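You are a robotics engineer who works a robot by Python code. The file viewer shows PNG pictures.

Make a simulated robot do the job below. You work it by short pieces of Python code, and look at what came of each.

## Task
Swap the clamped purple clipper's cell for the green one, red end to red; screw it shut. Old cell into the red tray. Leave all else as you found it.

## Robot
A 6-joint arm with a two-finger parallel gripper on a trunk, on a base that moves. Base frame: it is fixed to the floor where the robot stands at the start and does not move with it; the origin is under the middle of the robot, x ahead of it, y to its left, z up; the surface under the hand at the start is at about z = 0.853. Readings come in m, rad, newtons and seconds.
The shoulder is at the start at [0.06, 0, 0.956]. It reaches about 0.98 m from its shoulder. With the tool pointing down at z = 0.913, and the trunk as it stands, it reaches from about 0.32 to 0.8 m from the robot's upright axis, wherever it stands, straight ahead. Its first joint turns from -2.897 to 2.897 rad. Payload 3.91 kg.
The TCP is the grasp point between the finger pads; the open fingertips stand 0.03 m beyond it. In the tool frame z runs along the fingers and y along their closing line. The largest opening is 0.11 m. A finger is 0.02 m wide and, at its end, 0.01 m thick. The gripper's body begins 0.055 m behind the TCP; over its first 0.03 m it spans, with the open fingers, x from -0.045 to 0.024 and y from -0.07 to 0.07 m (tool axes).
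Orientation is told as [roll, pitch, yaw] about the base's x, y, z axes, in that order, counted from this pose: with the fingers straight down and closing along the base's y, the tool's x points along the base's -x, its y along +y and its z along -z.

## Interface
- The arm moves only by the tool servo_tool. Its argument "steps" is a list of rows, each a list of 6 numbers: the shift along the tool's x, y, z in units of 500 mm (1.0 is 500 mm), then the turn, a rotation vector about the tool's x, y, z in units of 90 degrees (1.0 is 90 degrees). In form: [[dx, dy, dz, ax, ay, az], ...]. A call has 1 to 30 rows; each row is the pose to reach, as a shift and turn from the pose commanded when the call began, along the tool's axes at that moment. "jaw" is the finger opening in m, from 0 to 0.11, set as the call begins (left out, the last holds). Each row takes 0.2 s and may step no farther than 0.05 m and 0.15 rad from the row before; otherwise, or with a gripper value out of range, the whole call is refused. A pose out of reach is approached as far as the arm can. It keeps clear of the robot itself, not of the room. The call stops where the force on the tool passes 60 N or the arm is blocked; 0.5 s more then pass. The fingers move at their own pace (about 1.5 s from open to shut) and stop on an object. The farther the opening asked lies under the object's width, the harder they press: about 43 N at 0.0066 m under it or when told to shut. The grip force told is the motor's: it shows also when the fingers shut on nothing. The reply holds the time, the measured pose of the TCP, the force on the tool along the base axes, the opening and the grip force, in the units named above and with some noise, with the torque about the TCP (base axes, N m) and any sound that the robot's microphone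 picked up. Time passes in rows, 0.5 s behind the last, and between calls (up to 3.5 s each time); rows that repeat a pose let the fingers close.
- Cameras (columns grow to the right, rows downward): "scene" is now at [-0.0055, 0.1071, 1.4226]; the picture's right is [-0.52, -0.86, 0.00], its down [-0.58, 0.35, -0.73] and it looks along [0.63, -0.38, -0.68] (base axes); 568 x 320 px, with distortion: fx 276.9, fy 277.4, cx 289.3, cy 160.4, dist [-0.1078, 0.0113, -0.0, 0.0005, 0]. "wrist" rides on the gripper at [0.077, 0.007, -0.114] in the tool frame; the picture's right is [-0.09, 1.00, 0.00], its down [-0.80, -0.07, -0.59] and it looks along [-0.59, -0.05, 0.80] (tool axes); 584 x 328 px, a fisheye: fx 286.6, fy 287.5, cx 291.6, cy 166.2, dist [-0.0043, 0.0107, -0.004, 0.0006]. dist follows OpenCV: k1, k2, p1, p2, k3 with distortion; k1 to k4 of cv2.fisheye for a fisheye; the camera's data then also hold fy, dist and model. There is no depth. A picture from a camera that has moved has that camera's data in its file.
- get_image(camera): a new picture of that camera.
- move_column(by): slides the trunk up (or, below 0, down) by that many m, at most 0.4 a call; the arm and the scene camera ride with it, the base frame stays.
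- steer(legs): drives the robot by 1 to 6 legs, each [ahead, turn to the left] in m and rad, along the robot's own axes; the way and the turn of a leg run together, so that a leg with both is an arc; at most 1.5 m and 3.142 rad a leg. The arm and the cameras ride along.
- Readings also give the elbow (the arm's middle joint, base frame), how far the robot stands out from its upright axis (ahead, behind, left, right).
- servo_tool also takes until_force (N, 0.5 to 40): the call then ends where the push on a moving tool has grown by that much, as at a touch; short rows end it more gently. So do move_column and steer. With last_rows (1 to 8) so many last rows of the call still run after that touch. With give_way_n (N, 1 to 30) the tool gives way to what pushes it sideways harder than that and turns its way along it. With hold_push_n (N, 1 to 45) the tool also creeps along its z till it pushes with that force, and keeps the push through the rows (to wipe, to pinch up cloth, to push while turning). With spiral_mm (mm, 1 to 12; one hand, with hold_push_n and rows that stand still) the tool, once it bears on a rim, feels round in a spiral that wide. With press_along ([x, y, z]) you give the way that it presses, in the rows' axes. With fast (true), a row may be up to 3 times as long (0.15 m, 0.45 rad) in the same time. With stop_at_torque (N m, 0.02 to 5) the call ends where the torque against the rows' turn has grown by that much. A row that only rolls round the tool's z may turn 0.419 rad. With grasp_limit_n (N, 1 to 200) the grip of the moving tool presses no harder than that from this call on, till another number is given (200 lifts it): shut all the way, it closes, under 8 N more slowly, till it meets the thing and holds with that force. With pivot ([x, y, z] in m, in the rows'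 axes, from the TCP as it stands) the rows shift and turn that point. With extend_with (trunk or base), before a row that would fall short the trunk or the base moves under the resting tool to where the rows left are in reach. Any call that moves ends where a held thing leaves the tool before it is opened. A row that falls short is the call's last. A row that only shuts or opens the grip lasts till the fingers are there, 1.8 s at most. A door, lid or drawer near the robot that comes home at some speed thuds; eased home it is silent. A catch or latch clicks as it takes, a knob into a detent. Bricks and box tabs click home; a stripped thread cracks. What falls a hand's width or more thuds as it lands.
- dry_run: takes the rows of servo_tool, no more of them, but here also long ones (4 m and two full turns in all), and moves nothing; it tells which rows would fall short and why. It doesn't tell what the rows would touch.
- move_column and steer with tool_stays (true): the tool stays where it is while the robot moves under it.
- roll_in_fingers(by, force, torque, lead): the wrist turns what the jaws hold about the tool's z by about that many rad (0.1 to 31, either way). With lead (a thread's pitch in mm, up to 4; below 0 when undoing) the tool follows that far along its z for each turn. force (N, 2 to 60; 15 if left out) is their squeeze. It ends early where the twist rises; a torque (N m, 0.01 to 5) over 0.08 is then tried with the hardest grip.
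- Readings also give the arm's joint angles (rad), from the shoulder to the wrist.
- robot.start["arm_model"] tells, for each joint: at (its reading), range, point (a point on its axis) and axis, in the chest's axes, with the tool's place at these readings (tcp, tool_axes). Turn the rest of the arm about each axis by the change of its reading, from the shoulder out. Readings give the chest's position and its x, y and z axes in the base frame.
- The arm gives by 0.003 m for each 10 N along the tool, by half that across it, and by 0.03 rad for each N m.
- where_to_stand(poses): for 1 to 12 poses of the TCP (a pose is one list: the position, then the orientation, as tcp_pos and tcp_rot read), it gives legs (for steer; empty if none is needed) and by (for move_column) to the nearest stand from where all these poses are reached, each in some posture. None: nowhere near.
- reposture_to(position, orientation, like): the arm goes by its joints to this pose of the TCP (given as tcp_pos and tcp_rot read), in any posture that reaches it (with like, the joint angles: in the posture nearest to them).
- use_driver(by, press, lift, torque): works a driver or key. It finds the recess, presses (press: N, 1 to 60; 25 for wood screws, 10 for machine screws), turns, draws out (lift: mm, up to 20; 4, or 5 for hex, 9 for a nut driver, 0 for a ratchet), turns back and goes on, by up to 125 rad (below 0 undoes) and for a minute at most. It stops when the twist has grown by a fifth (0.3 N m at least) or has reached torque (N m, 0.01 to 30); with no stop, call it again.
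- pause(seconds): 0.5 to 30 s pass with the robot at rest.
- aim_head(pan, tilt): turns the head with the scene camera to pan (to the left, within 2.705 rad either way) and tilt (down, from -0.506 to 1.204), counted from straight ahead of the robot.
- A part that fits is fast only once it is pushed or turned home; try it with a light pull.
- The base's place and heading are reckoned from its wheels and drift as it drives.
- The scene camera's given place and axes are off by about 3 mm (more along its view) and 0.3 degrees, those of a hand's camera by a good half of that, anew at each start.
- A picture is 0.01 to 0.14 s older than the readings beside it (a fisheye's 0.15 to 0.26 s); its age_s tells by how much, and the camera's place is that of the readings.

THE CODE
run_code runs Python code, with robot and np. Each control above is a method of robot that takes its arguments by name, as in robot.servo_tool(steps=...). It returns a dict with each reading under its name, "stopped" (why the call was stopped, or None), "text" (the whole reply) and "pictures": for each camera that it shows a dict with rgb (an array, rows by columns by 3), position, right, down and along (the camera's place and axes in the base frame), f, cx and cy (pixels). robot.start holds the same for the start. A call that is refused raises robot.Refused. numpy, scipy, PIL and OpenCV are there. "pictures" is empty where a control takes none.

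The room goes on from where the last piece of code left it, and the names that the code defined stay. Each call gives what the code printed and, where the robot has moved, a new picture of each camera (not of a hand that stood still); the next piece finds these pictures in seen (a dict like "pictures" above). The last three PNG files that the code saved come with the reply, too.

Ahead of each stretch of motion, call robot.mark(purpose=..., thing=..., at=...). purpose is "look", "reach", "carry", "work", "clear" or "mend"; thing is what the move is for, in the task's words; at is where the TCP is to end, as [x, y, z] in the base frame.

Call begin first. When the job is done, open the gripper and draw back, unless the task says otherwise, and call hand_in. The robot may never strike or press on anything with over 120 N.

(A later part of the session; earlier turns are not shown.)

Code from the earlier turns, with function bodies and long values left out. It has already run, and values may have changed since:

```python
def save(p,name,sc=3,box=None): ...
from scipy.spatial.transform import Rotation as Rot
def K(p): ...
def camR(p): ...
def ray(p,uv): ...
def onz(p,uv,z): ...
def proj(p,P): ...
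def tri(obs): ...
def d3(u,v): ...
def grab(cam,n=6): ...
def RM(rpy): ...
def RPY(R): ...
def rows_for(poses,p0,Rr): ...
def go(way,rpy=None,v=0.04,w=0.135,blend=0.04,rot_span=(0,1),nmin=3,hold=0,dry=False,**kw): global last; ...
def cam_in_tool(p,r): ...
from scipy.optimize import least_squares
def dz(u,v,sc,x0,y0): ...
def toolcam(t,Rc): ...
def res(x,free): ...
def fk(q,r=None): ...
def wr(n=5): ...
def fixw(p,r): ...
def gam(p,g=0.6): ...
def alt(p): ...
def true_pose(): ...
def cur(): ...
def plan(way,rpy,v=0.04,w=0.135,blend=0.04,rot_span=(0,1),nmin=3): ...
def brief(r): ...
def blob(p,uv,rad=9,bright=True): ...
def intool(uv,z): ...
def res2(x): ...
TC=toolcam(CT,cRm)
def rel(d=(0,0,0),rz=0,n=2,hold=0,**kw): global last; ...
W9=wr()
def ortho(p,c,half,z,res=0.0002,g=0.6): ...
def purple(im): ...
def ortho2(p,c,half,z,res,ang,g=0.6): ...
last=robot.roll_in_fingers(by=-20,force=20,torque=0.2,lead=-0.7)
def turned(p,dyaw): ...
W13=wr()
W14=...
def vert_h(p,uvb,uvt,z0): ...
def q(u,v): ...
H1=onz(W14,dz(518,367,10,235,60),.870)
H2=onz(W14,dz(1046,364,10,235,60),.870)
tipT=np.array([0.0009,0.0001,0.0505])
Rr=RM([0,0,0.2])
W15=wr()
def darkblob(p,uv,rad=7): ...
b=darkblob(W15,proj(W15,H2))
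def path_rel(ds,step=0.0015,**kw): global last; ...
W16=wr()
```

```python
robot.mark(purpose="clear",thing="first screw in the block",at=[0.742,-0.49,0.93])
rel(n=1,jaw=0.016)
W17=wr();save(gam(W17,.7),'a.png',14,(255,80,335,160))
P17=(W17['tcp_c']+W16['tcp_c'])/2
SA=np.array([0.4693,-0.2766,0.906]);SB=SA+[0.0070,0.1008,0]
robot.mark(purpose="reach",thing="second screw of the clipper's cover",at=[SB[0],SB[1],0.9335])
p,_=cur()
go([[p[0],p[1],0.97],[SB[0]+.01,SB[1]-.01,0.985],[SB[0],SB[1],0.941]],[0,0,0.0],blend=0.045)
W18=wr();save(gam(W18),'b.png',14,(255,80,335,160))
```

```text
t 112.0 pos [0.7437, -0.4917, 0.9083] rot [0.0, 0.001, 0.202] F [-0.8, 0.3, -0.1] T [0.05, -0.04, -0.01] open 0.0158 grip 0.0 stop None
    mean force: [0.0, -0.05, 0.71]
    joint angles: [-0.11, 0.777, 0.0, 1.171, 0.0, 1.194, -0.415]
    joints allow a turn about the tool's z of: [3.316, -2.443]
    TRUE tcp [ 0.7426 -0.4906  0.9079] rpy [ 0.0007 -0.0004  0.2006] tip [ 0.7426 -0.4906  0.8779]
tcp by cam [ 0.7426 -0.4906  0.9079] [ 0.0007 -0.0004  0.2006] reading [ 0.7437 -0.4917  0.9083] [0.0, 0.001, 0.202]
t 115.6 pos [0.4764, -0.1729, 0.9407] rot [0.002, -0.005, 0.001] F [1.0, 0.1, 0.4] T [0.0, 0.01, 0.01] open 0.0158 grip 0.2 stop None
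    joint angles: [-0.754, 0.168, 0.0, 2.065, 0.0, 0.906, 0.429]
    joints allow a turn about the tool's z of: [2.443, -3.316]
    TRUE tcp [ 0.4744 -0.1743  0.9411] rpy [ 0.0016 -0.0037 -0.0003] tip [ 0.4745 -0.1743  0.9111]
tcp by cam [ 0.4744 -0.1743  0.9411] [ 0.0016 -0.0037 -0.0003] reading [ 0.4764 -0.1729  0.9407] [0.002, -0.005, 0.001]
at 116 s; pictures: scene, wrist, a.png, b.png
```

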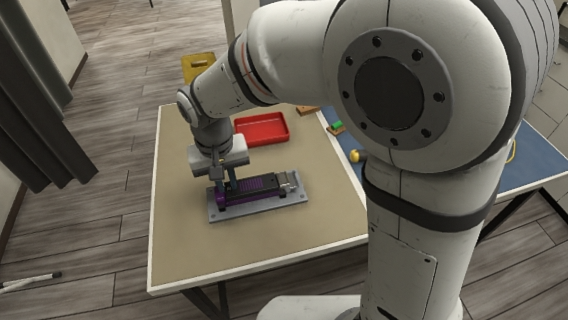

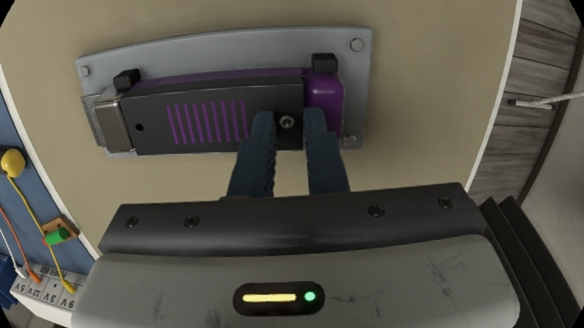

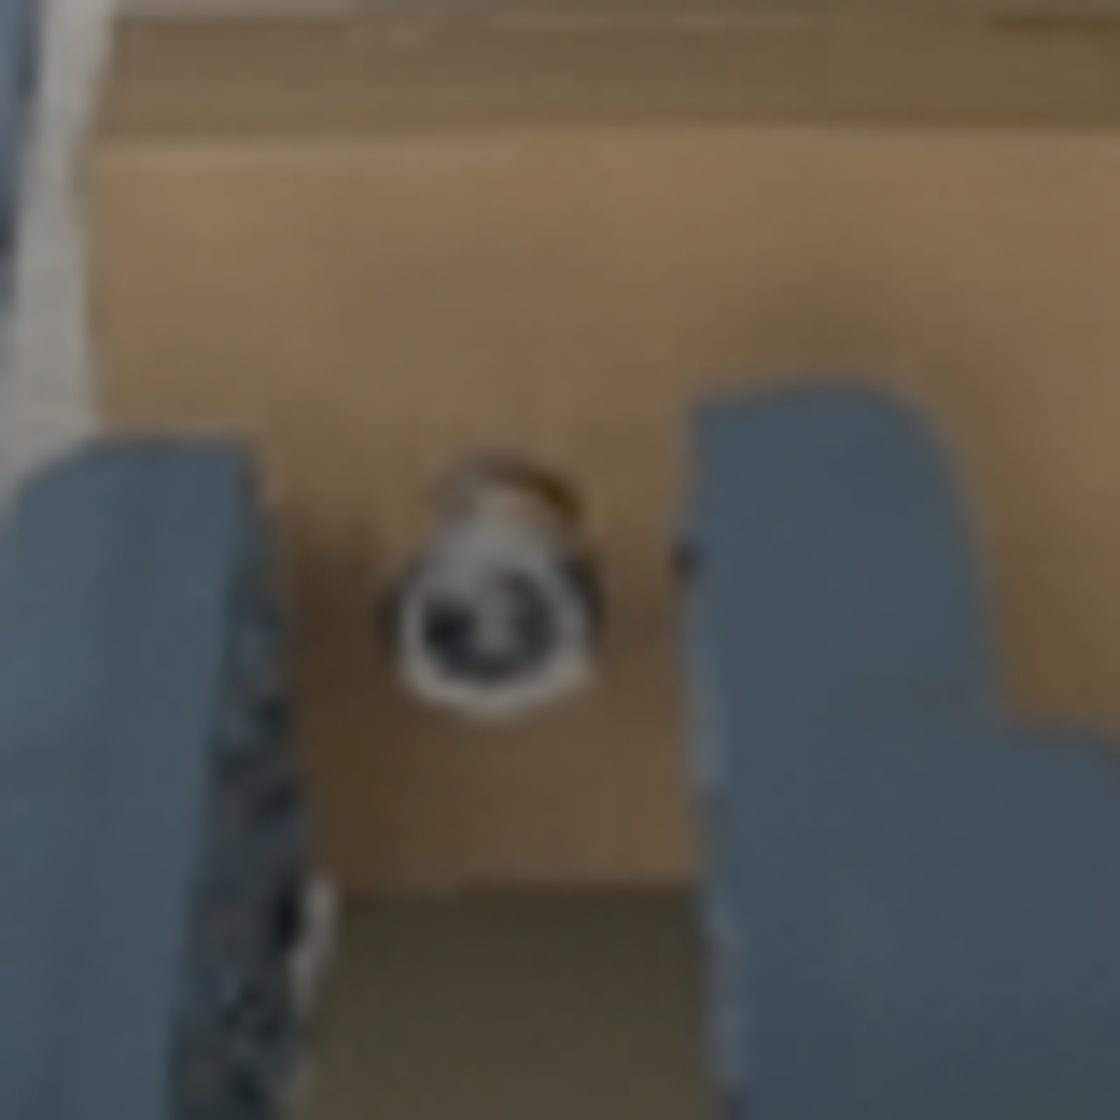

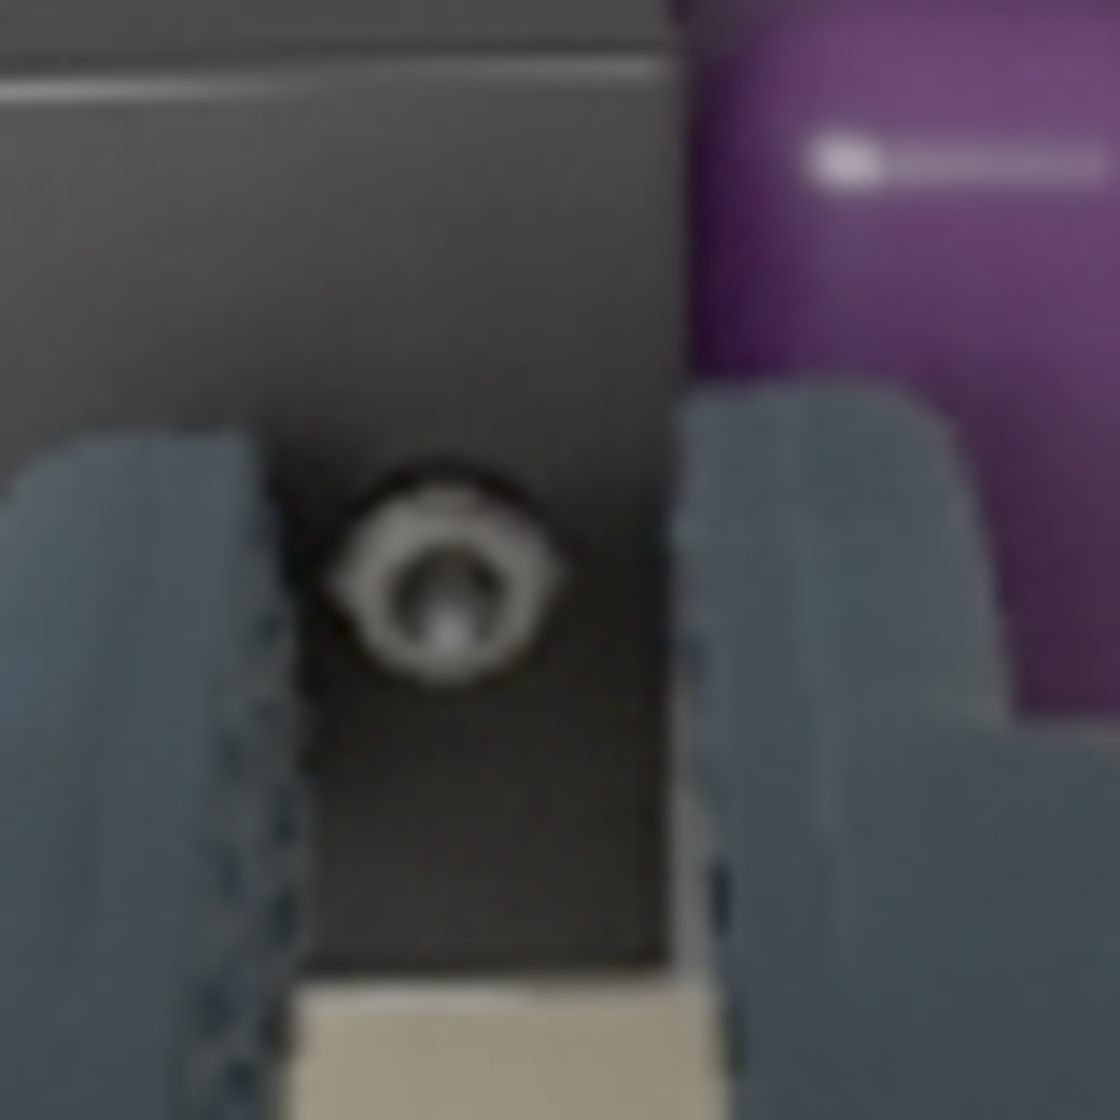

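```python
def Z(u,v): return dz(u,v,14,255,80)
t=intool(Z(446,592),.035);d=W18['Rt_c']@np.array([t[0],t[1],0]);print(t,d)
path_rel([(d[0],d[1],-.003),(d[0],d[1],-.012)],until_force=2.5)
W19=wr();save(gam(W19),'a.png',14,(255,80,335,160))
```

```text
[-0.001  -0.0019  0.035 ] [ 0.001  -0.0019  0.    ]
t 117.8 pos [0.4787, -0.1772, 0.9339] rot [0.002, -0.003, 0.001] F [0.9, -0.6, 1.5] T [0.0, -0.01, -0.01] open 0.0158 grip 0.1 stop stopped in row 9: the force on the tool changed by as much as was asked; the commanded pose now lies on the row's line, as far along as the tool got
    joint angles: [-0.745, 0.183, 0.0, 2.07, 0.0, 0.885, 0.421]
    joints allow a turn about the tool's z of: [2.443, -3.316]
    stopped in row 9: the force on the tool changed by as much as was asked; the commanded pose now lies on the row's line, as far along as the tool got
    TRUE tcp [ 0.4783 -0.1787  0.9325] rpy [ 0.0016 -0.0035 -0.0019] tip [ 0.4784 -0.1786  0.9025]
tcp by cam [ 0.4783 -0.1787  0.9325] [ 0.0016 -0.0035 -0.0019] reading [ 0.4787 -0.1772  0.9339] [0.002, -0.003, 0.001]
at 118 s; pictures: scene, wrist, a.png
```

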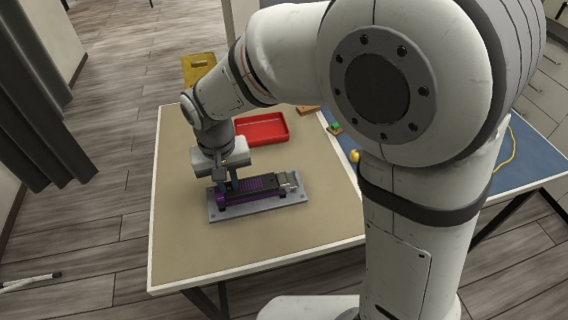

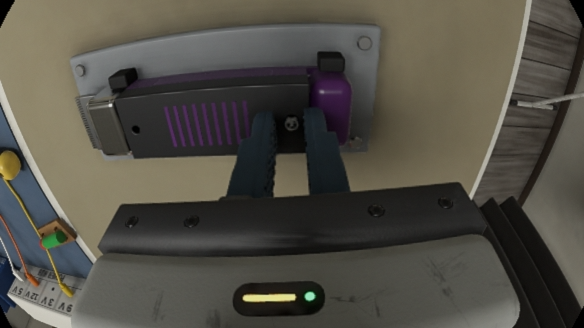

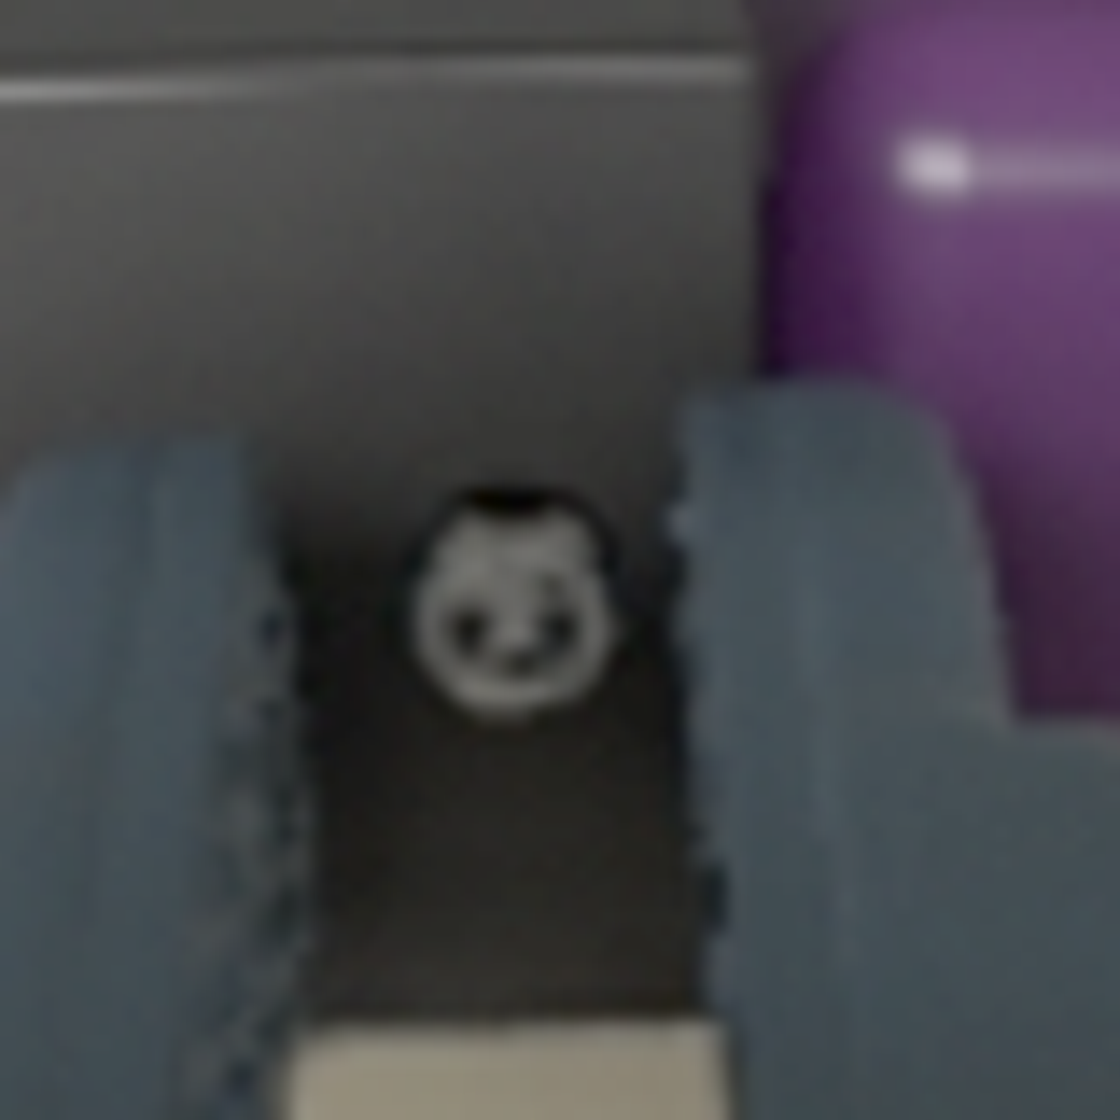

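```python
rel((-0.0015,0.0008,0.0002),n=2)
W20=wr();save(gam(W20),'a.png',14,(255,80,335,160))
robot.mark(purpose="work",thing="second screw of the clipper's cover: undo it",at=[SB[0],SB[1],0.945])
last=robot.roll_in_fingers(by=-25,force=20,torque=0.2,lead=-0.8);brief(last)
W21=wr();save(gam(W21),'b.png',14,(255,80,335,160))
```

```text
t 118.3 pos [0.4769, -0.1763, 0.9331] rot [0.002, -0.005, 0.002] F [-0.2, -0.1, 0.4] T [-0.06, -0.03, -0.01] open 0.0158 grip 0.3 stop None
    joint angles: [-0.747, 0.18, 0.0, 2.075, 0.0, 0.883, 0.422]
    joints allow a turn about the tool's z of: [2.443, -3.316]
    TRUE tcp [ 0.4749 -0.1768  0.9332] rpy [ 0.0018 -0.0021 -0.0014] tip [ 0.475  -0.1768  0.9032]
tcp by cam [ 0.4749 -0.1768  0.9332] [ 0.0018 -0.0021 -0.0014] reading [ 0.4769 -0.1763  0.9331] [0.002, -0.005, 0.002]
t 174.2 pos [0.4772, -0.1772, 0.9372] rot [-0.001, -0.01, -0.112] F [0.2, 0.2, -0.2] T [0.02, -0.03, 0.0] open 0.015 grip 0.2 stop None
    mean force: [-0.68, -0.04, -1.86]
    joint angles: [-0.75, 0.175, 0.0, 2.07, -0.009, 0.892, 0.541]
    fingers rolled: -24.993
    strokes: 10
    TRUE tcp [ 0.4757 -0.177   0.9378] rpy [-0.0029 -0.0097 -0.1111] tip [ 0.476  -0.1772  0.9078]
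tcp by cam [ 0.4757 -0.177   0.9378] [-0.0029 -0.0097 -0.1111] reading [ 0.4772 -0.1772  0.9372] [-0.001, -0.01, -0.112]
at 174 s; pictures: scene, wrist, a.png, b.png
```

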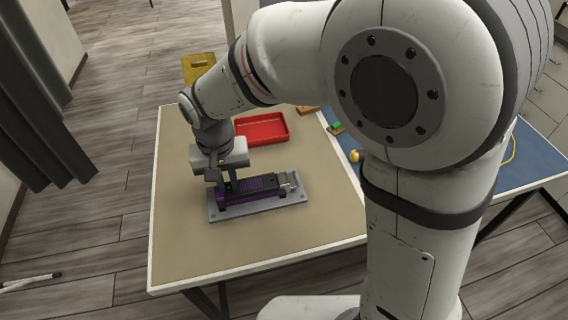

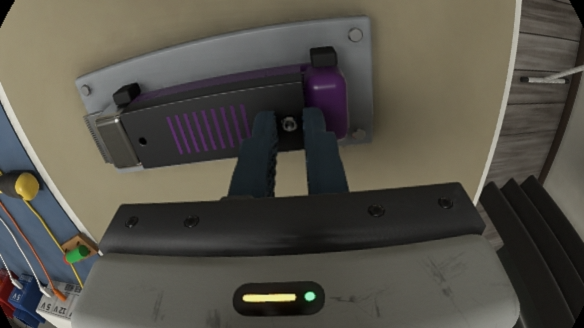

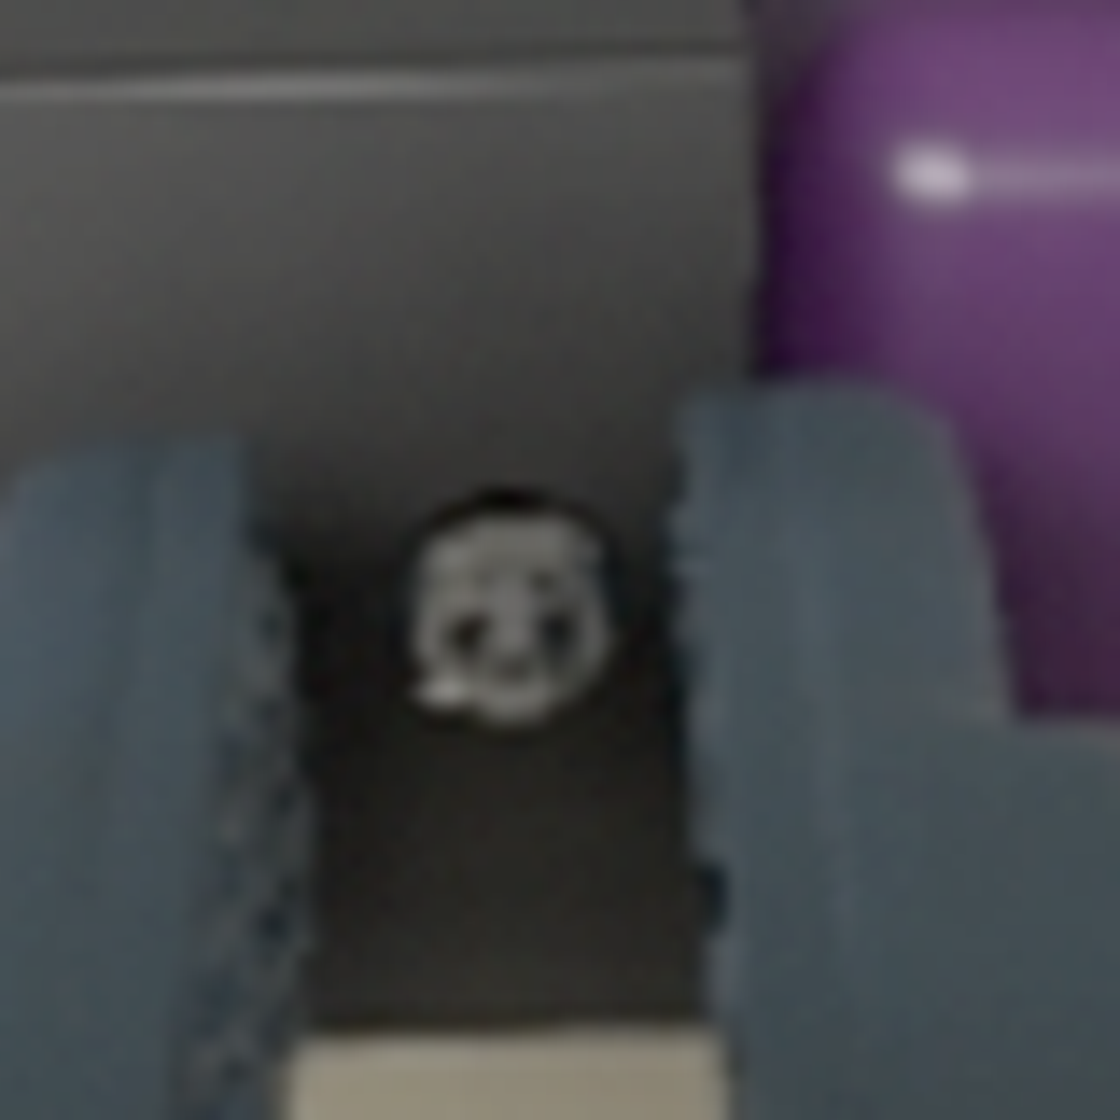

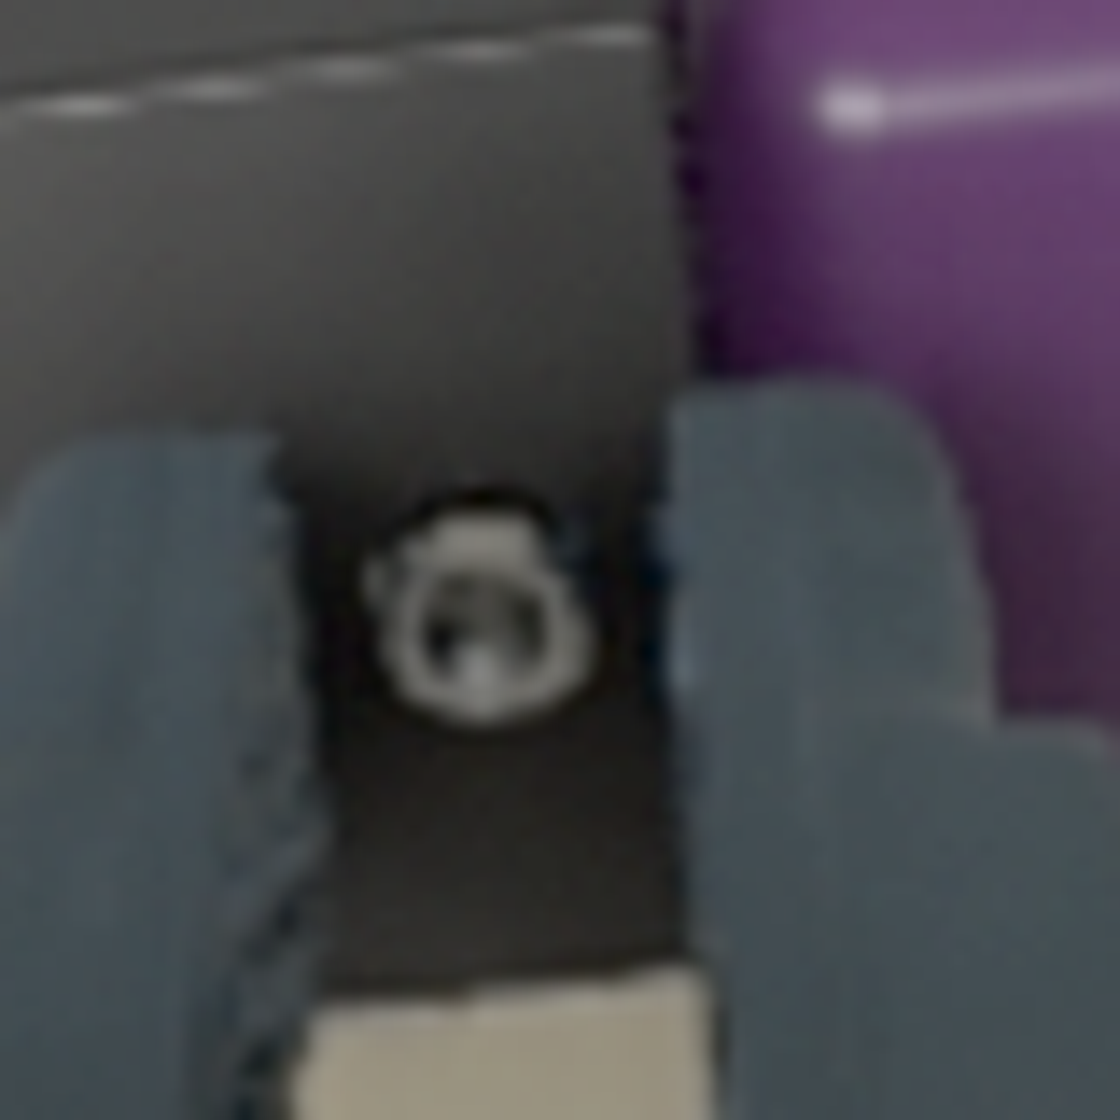

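```python
rel((0,0,-0.0017),n=1)
last=robot.roll_in_fingers(by=-18,force=20,torque=0.2,lead=-0.8);brief(last)
W22=wr();save(gam(W22),'a.png',14,(255,80,335,160))
```

```text
t 174.9 pos [0.4776, -0.176, 0.9357] rot [-0.003, -0.01, -0.112] F [0.0, -0.8, 0.5] T [0.04, 0.0, 0.02] open 0.015 grip 0.1 stop None
    joint angles: [-0.75, 0.178, 0.0, 2.07, -0.009, 0.888, 0.543]
    joints allow a turn about the tool's z of: [2.443, -3.491]
    TRUE tcp [ 0.4762 -0.1776  0.9353] rpy [-0.0023 -0.0087 -0.1116] tip [ 0.4764 -0.1777  0.9053]
t 193.3 pos [0.4772, -0.1751, 0.9421] rot [0.003, 0.005, 3.043] F [-0.1, -0.2, -0.3] T [-0.02, 0.01, -0.01] open 0.0079 grip 29.6 stop it has come off its thread and is still held
    joint angles: [-0.752, 0.168, 0.0, 2.061, -0.007, 0.908, -2.613]
    fingers rolled: -9.425
    strokes: 4
    stopped: it has come off its thread and is still held
    TRUE tcp [ 0.4755 -0.1767  0.9419] rpy [0.0024 0.0059 3.044 ] tip [ 0.4757 -0.1768  0.9119]
tcp by cam [ 0.4755 -0.1767  0.9419] [0.0024 0.0059 3.044 ] reading [ 0.4772 -0.1751  0.9421] [0.003, 0.005, 3.043]
at 193 s; pictures: scene, wrist, a.png
```

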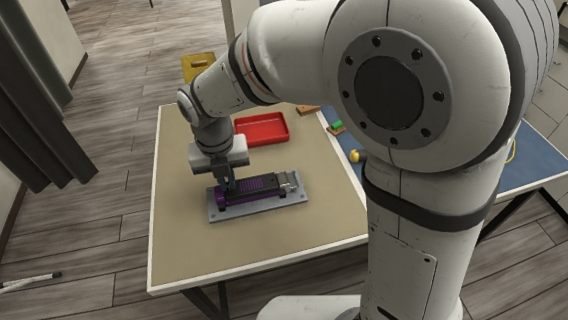

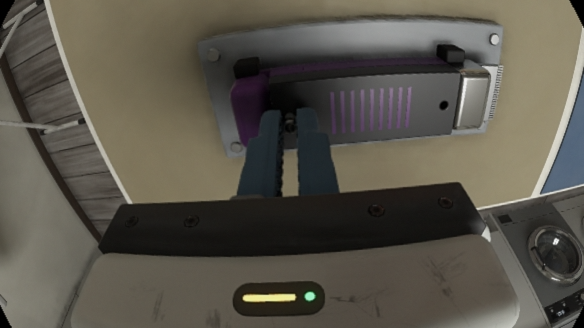

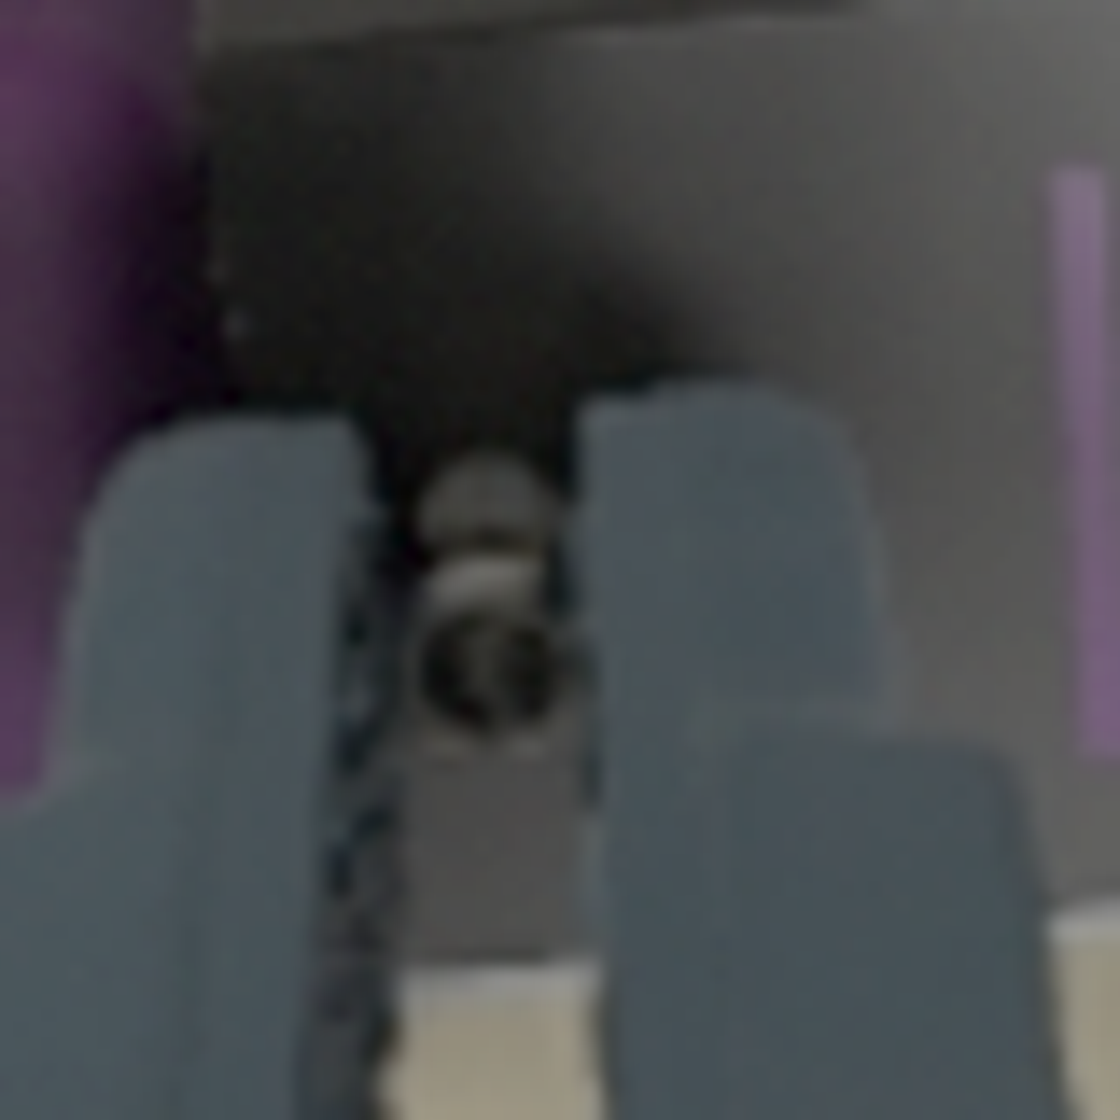

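```python
robot.mark(purpose="carry",thing="second screw to the screw block",at=[H2[0],H2[1],0.908])
rel((0,0,0.022),n=4,until_force=6)
W23=wr();save(gam(W23),'a.png',3)
if not last['stopped']:
    p,_=cur()
    go([[p[0],p[1],0.985],[H2[0]-.02,H2[1]+.02,0.975],[H2[0]-.0005,H2[1]+.0007,0.927]],[0,0,1.46],blend=0.04)
    W24=wr();save(gam(W24,.7),'b.png',10,(235,20,345,150))
```

```text
t 194.6 pos [0.4762, -0.1759, 0.9648] rot [0.001, 0.005, 3.043] F [0.5, -0.5, 0.1] T [0.01, 0.01, 0.01] open 0.0079 grip 30.0 stop None
    joint angles: [-0.752, 0.136, 0.0, 2.033, -0.007, 0.967, -2.613]
    joints allow a turn about the tool's z of: [5.585, -0.349]
    TRUE tcp [ 0.4742 -0.1754  0.9637] rpy [0.0021 0.0059 3.0435] tip [ 0.4744 -0.1755  0.9337]
tcp by cam [ 0.4742 -0.1754  0.9637] [0.0021 0.0059 3.0435] reading [ 0.4762 -0.1759  0.9648] [0.001, 0.005, 3.043]
t 198.1 pos [0.7385, -0.4568, 0.9254] rot [0.0, -0.001, 1.458] F [0.4, -0.5, -0.3] T [0.01, 0.03, -0.02] open 0.0079 grip 29.5 stop None
    joint angles: [-0.159, 0.73, 0.0, 1.211, 0.002, 1.203, -1.623]
    joints allow a turn about the tool's z of: [4.538, -1.396]
    TRUE tcp [ 0.7365 -0.4567  0.9256] rpy [ 0.0006 -0.002   1.4572] tip [ 0.7365 -0.4566  0.8956]
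tcp by cam [ 0.7365 -0.4567  0.9256] [ 0.0006 -0.002   1.4572] reading [ 0.7385 -0.4568  0.9254] [0.0, -0.001, 1.458]
at 198 s; pictures: scene, wrist, a.png, b.png
```

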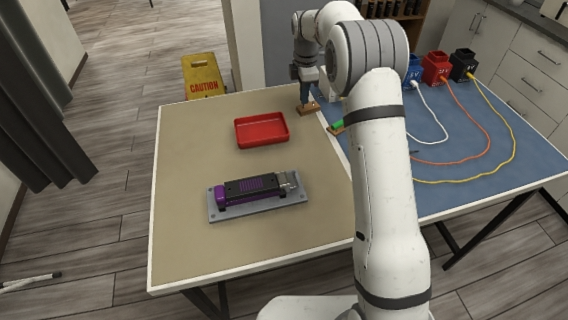

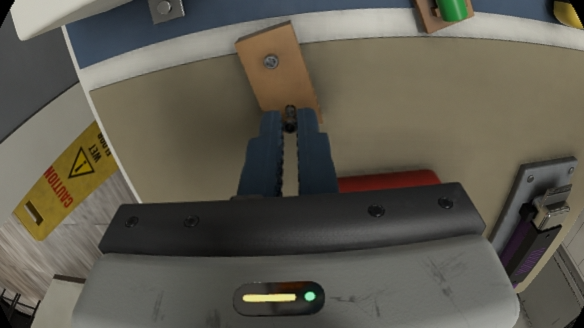

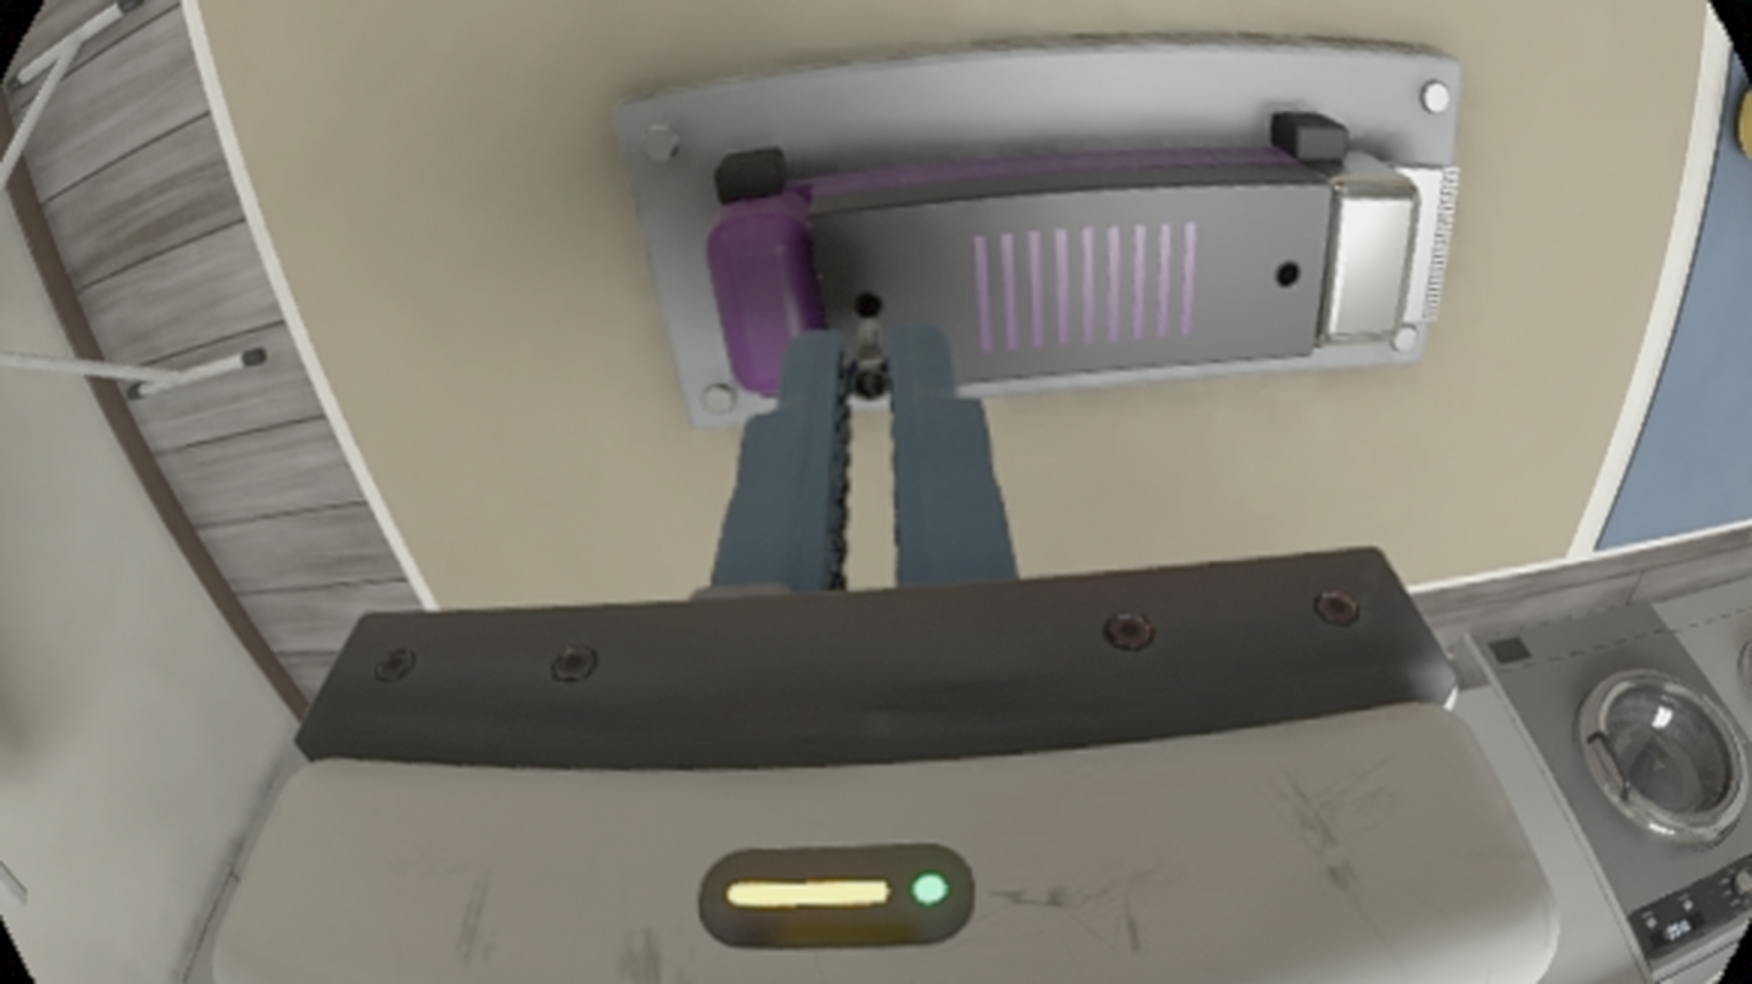

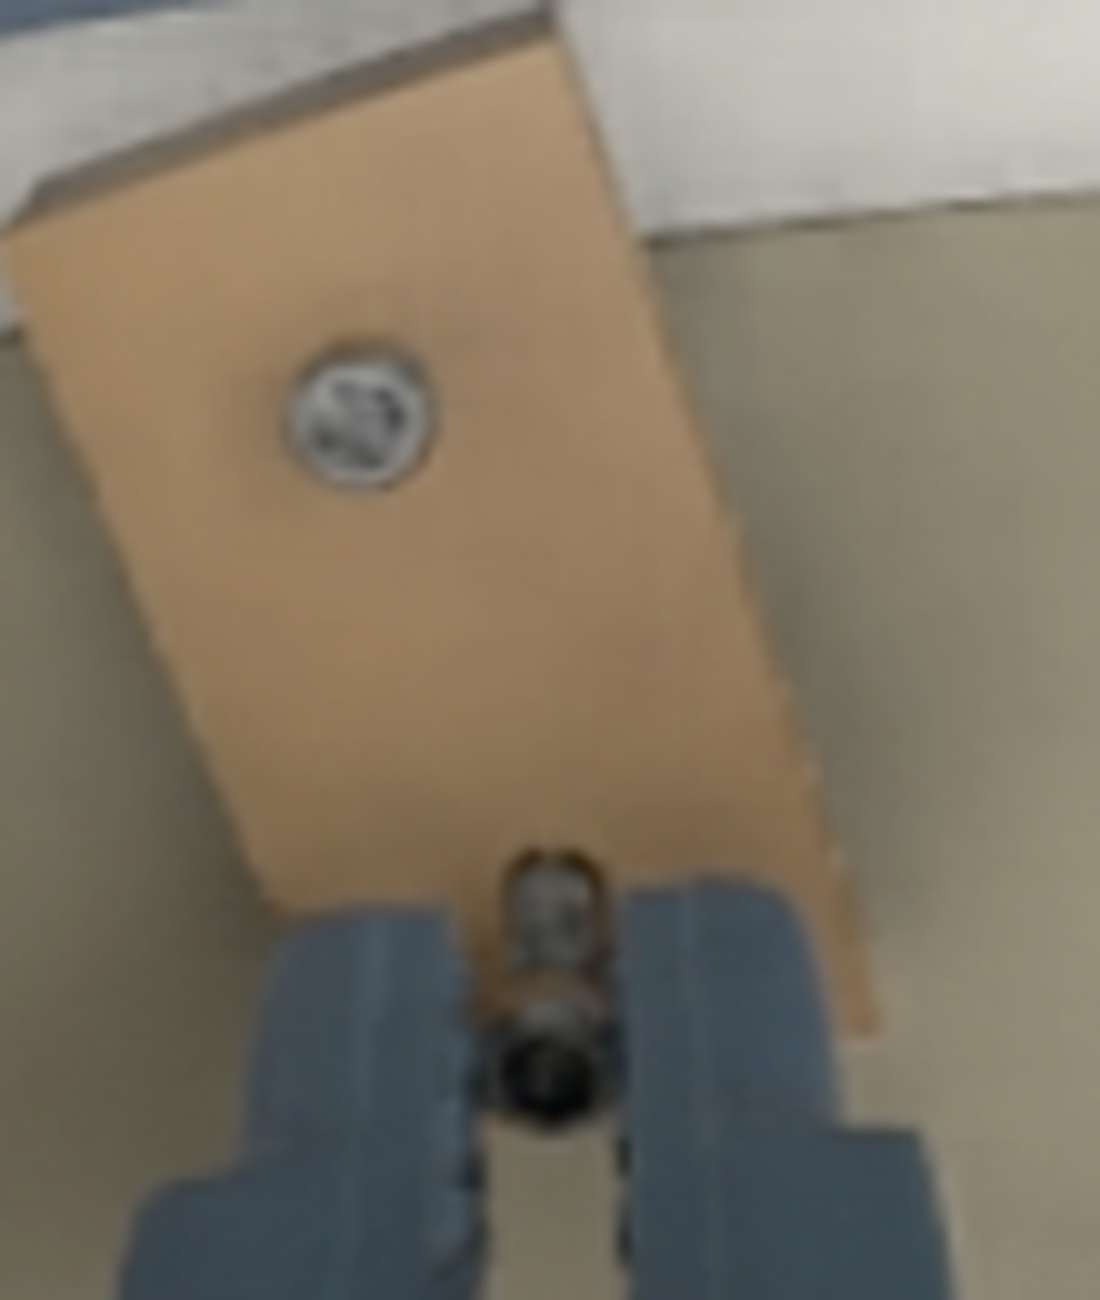

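```python
def moved(p,x):
    q=dict(p);Rz=Rot.from_rotvec(x[3:6]).as_matrix();c=p['tcp_c']
    q['position']=c+x[:3]+Rz@(p['position']-c);q['right'],q['down'],q['along']=(Rz@camR(p)).T
    q['tcp_c']=c+x[:3];q['Rt_c']=Rz@p['Rt_c'];return q
def fit(p,P,uv,sig=0.4,pri=(.002,.002,.001,.004,.004,.03)):
    P=np.array(P);uv=np.array(uv)
    f=lambda x:np.r_[((proj(moved(p,x),P)-uv)/sig).ravel(),x/np.array(pri)]
    o=least_squares(f,np.zeros(6),x_scale=pri,loss='soft_l1');print('fit',o.x,'res px',np.round(o.fun[:-6]*sig,2))
    return moved(p,o.x)
def rt(p,P): return (np.array(P)-p['tcp_c'])@p['Rt_c']
BC=onz(W14,[dz(*a,10,235,60) for a in [(255,130),(1308,125),(1262,590)]],.87);BC=np.vstack([BC,BC[0]+BC[2]-BC[1]]);print(BC,BC.mean(0),(H1+H2)/2)
q=lambda u,v:dz(u,v,10,235,20)
F=fit(W24,BC[[0,1,3]],[q(560,33),q(880,1035),q(-2,235)])
h=rt(F,H2);print(h,intool(q(553,845),h[2])-[.0031,0,0])
print('tip edge',intool(q(550,862),.0498),intool(d3(869,316),.0498),'head',intool(q(549,1075),.0268))
save(gam(W23,.7),'c.png',28,(272,88,308,136))
```

```text
[[ 0.7272 -0.5109  0.87  ]
 [ 0.718  -0.4419  0.87  ]
 [ 0.7528 -0.4373  0.87  ]
 [ 0.762  -0.5063  0.87  ]] [ 0.74   -0.4741  0.87  ] [ 0.7401 -0.4741  0.87  ]
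fit [ 0.0011 -0.0013 -0.001  -0.0001  0.      0.0178] res px [-0.26  0.52  0.09 -0.11  0.12 -0.35]
[-0.0015  0.      0.0545] [-0.0014  0.0003  0.0545]
tip edge [0.0026 0.0002 0.0498] [0.0032 0.0002 0.0498] head [-0.0002  0.0001  0.0268]
at 198 s; pictures: c.png
```

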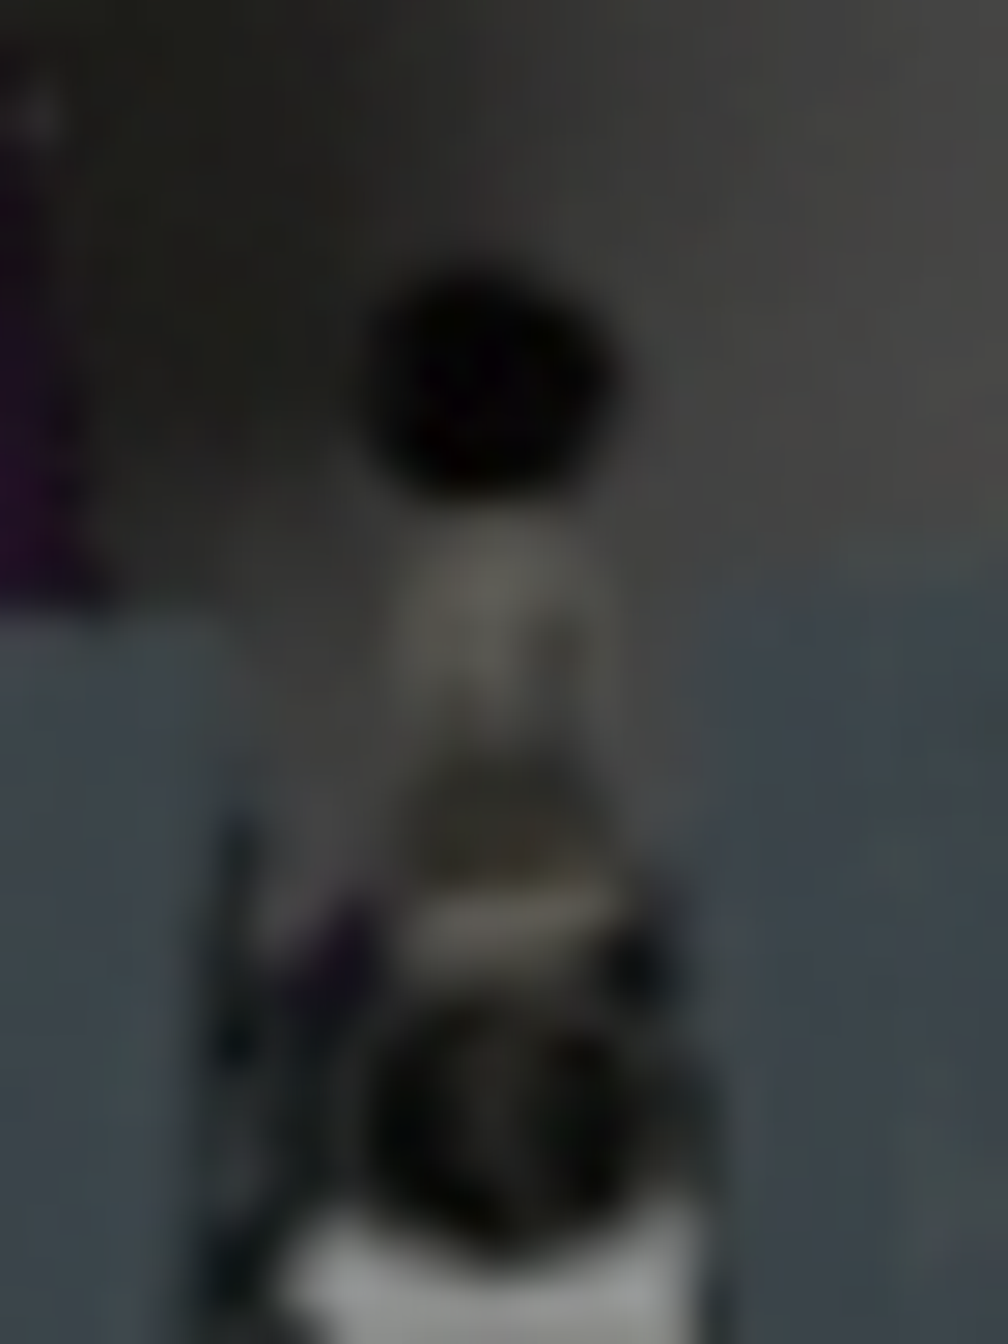

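```python
d=F['Rt_c']@np.array([-.0016,0,0])
rel((d[0],d[1],-.0025),n=2)
W25=wr();save(gam(W25,.7),'a.png',10,(225,20,335,150))
```

```text
t 198.7 pos [0.7407, -0.4556, 0.9235] rot [0.0, -0.001, 1.46] F [0.2, 0.0, -0.5] T [0.02, -0.04, 0.01] open 0.0079 grip 29.7 stop None
    joint angles: [-0.162, 0.737, 0.0, 1.203, 0.002, 1.203, -1.623]
    joints allow a turn about the tool's z of: [4.538, -1.396]
    TRUE tcp [ 0.7391 -0.4558  0.924 ] rpy [ 0.0005 -0.0002  1.4588] tip [ 0.7391 -0.4558  0.894 ]
tcp by cam [ 0.7391 -0.4558  0.924 ] [ 0.0005 -0.0002  1.4588] reading [ 0.7407 -0.4556  0.9235] [0.0, -0.001, 1.46]
at 199 s; pictures: scene, wrist, a.png
```

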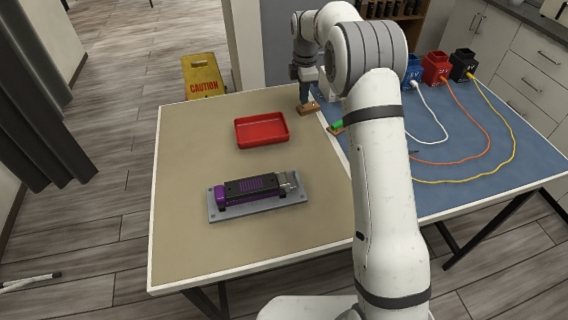

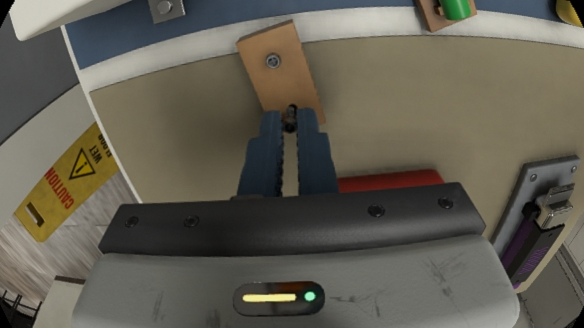

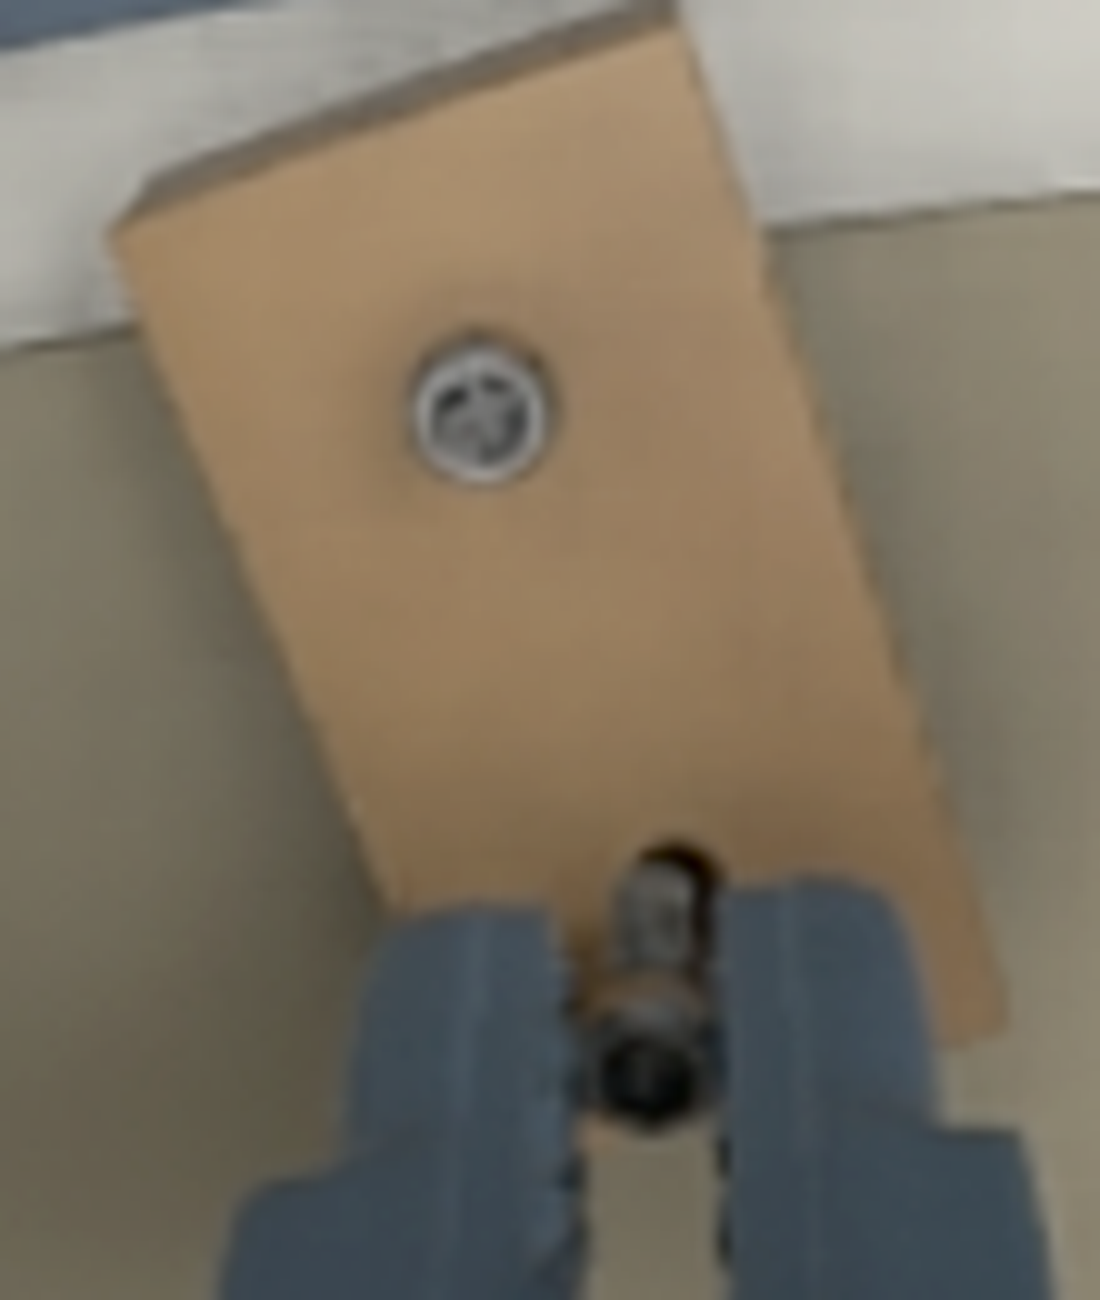

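```python
q=lambda u,v:dz(u,v,10,225,20)
F=fit(W25,BC[[0,1,3]],[q(685,20),q(1012,1030),q(105,235)])
h=rt(F,H2);print(h,intool(q(675,838),h[2])-[.0031,0,0])
d=F['Rt_c']@np.array([h[0]-.0002,h[1]-.0001,0])*0.9;print(d)
path_rel([(d[0],d[1],-.001),(d[0],d[1],-.021)],until_force=2.5)
W26=wr();save(gam(W26,.7),'a.png',10,(225,20,335,150))
```

```text
fit [ 0.0005 -0.0013 -0.0016  0.0004  0.0004  0.0005] res px [-1.31  0.47  0.1  -0.02  0.41 -0.64]
[-0.0006  0.0018  0.0525] [-0.0001  0.0019  0.0525]
[-0.0015  0.0009  0.    ]
t 202.4 pos [0.7388, -0.4557, 0.9065] rot [0.0, -0.001, 1.46] F [0.7, -0.7, 0.7] T [0.01, -0.01, 0.0] open 0.0079 grip 29.6 stop stopped in row 16: the force on the tool changed by as much as was asked; the commanded pose now lies on the row's line, as far along as the tool got
    joint angles: [-0.162, 0.745, 0.0, 1.234, 0.002, 1.162, -1.621]
    joints allow a turn about the tool's z of: [4.538, -1.396]
    stopped in row 16: the force on the tool changed by as much as was asked; the commanded pose now lies on the row's line, as far along as the tool got
    TRUE tcp [ 0.7377 -0.4558  0.9071] rpy [ 0.0003 -0.0012  1.4584] tip [ 0.7377 -0.4558  0.8771]
tcp by cam [ 0.7377 -0.4558  0.9071] [ 0.0003 -0.0012  1.4584] reading [ 0.7388 -0.4557  0.9065] [0.0, -0.001, 1.46]
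at 202 s; pictures: scene, wrist, a.png
```

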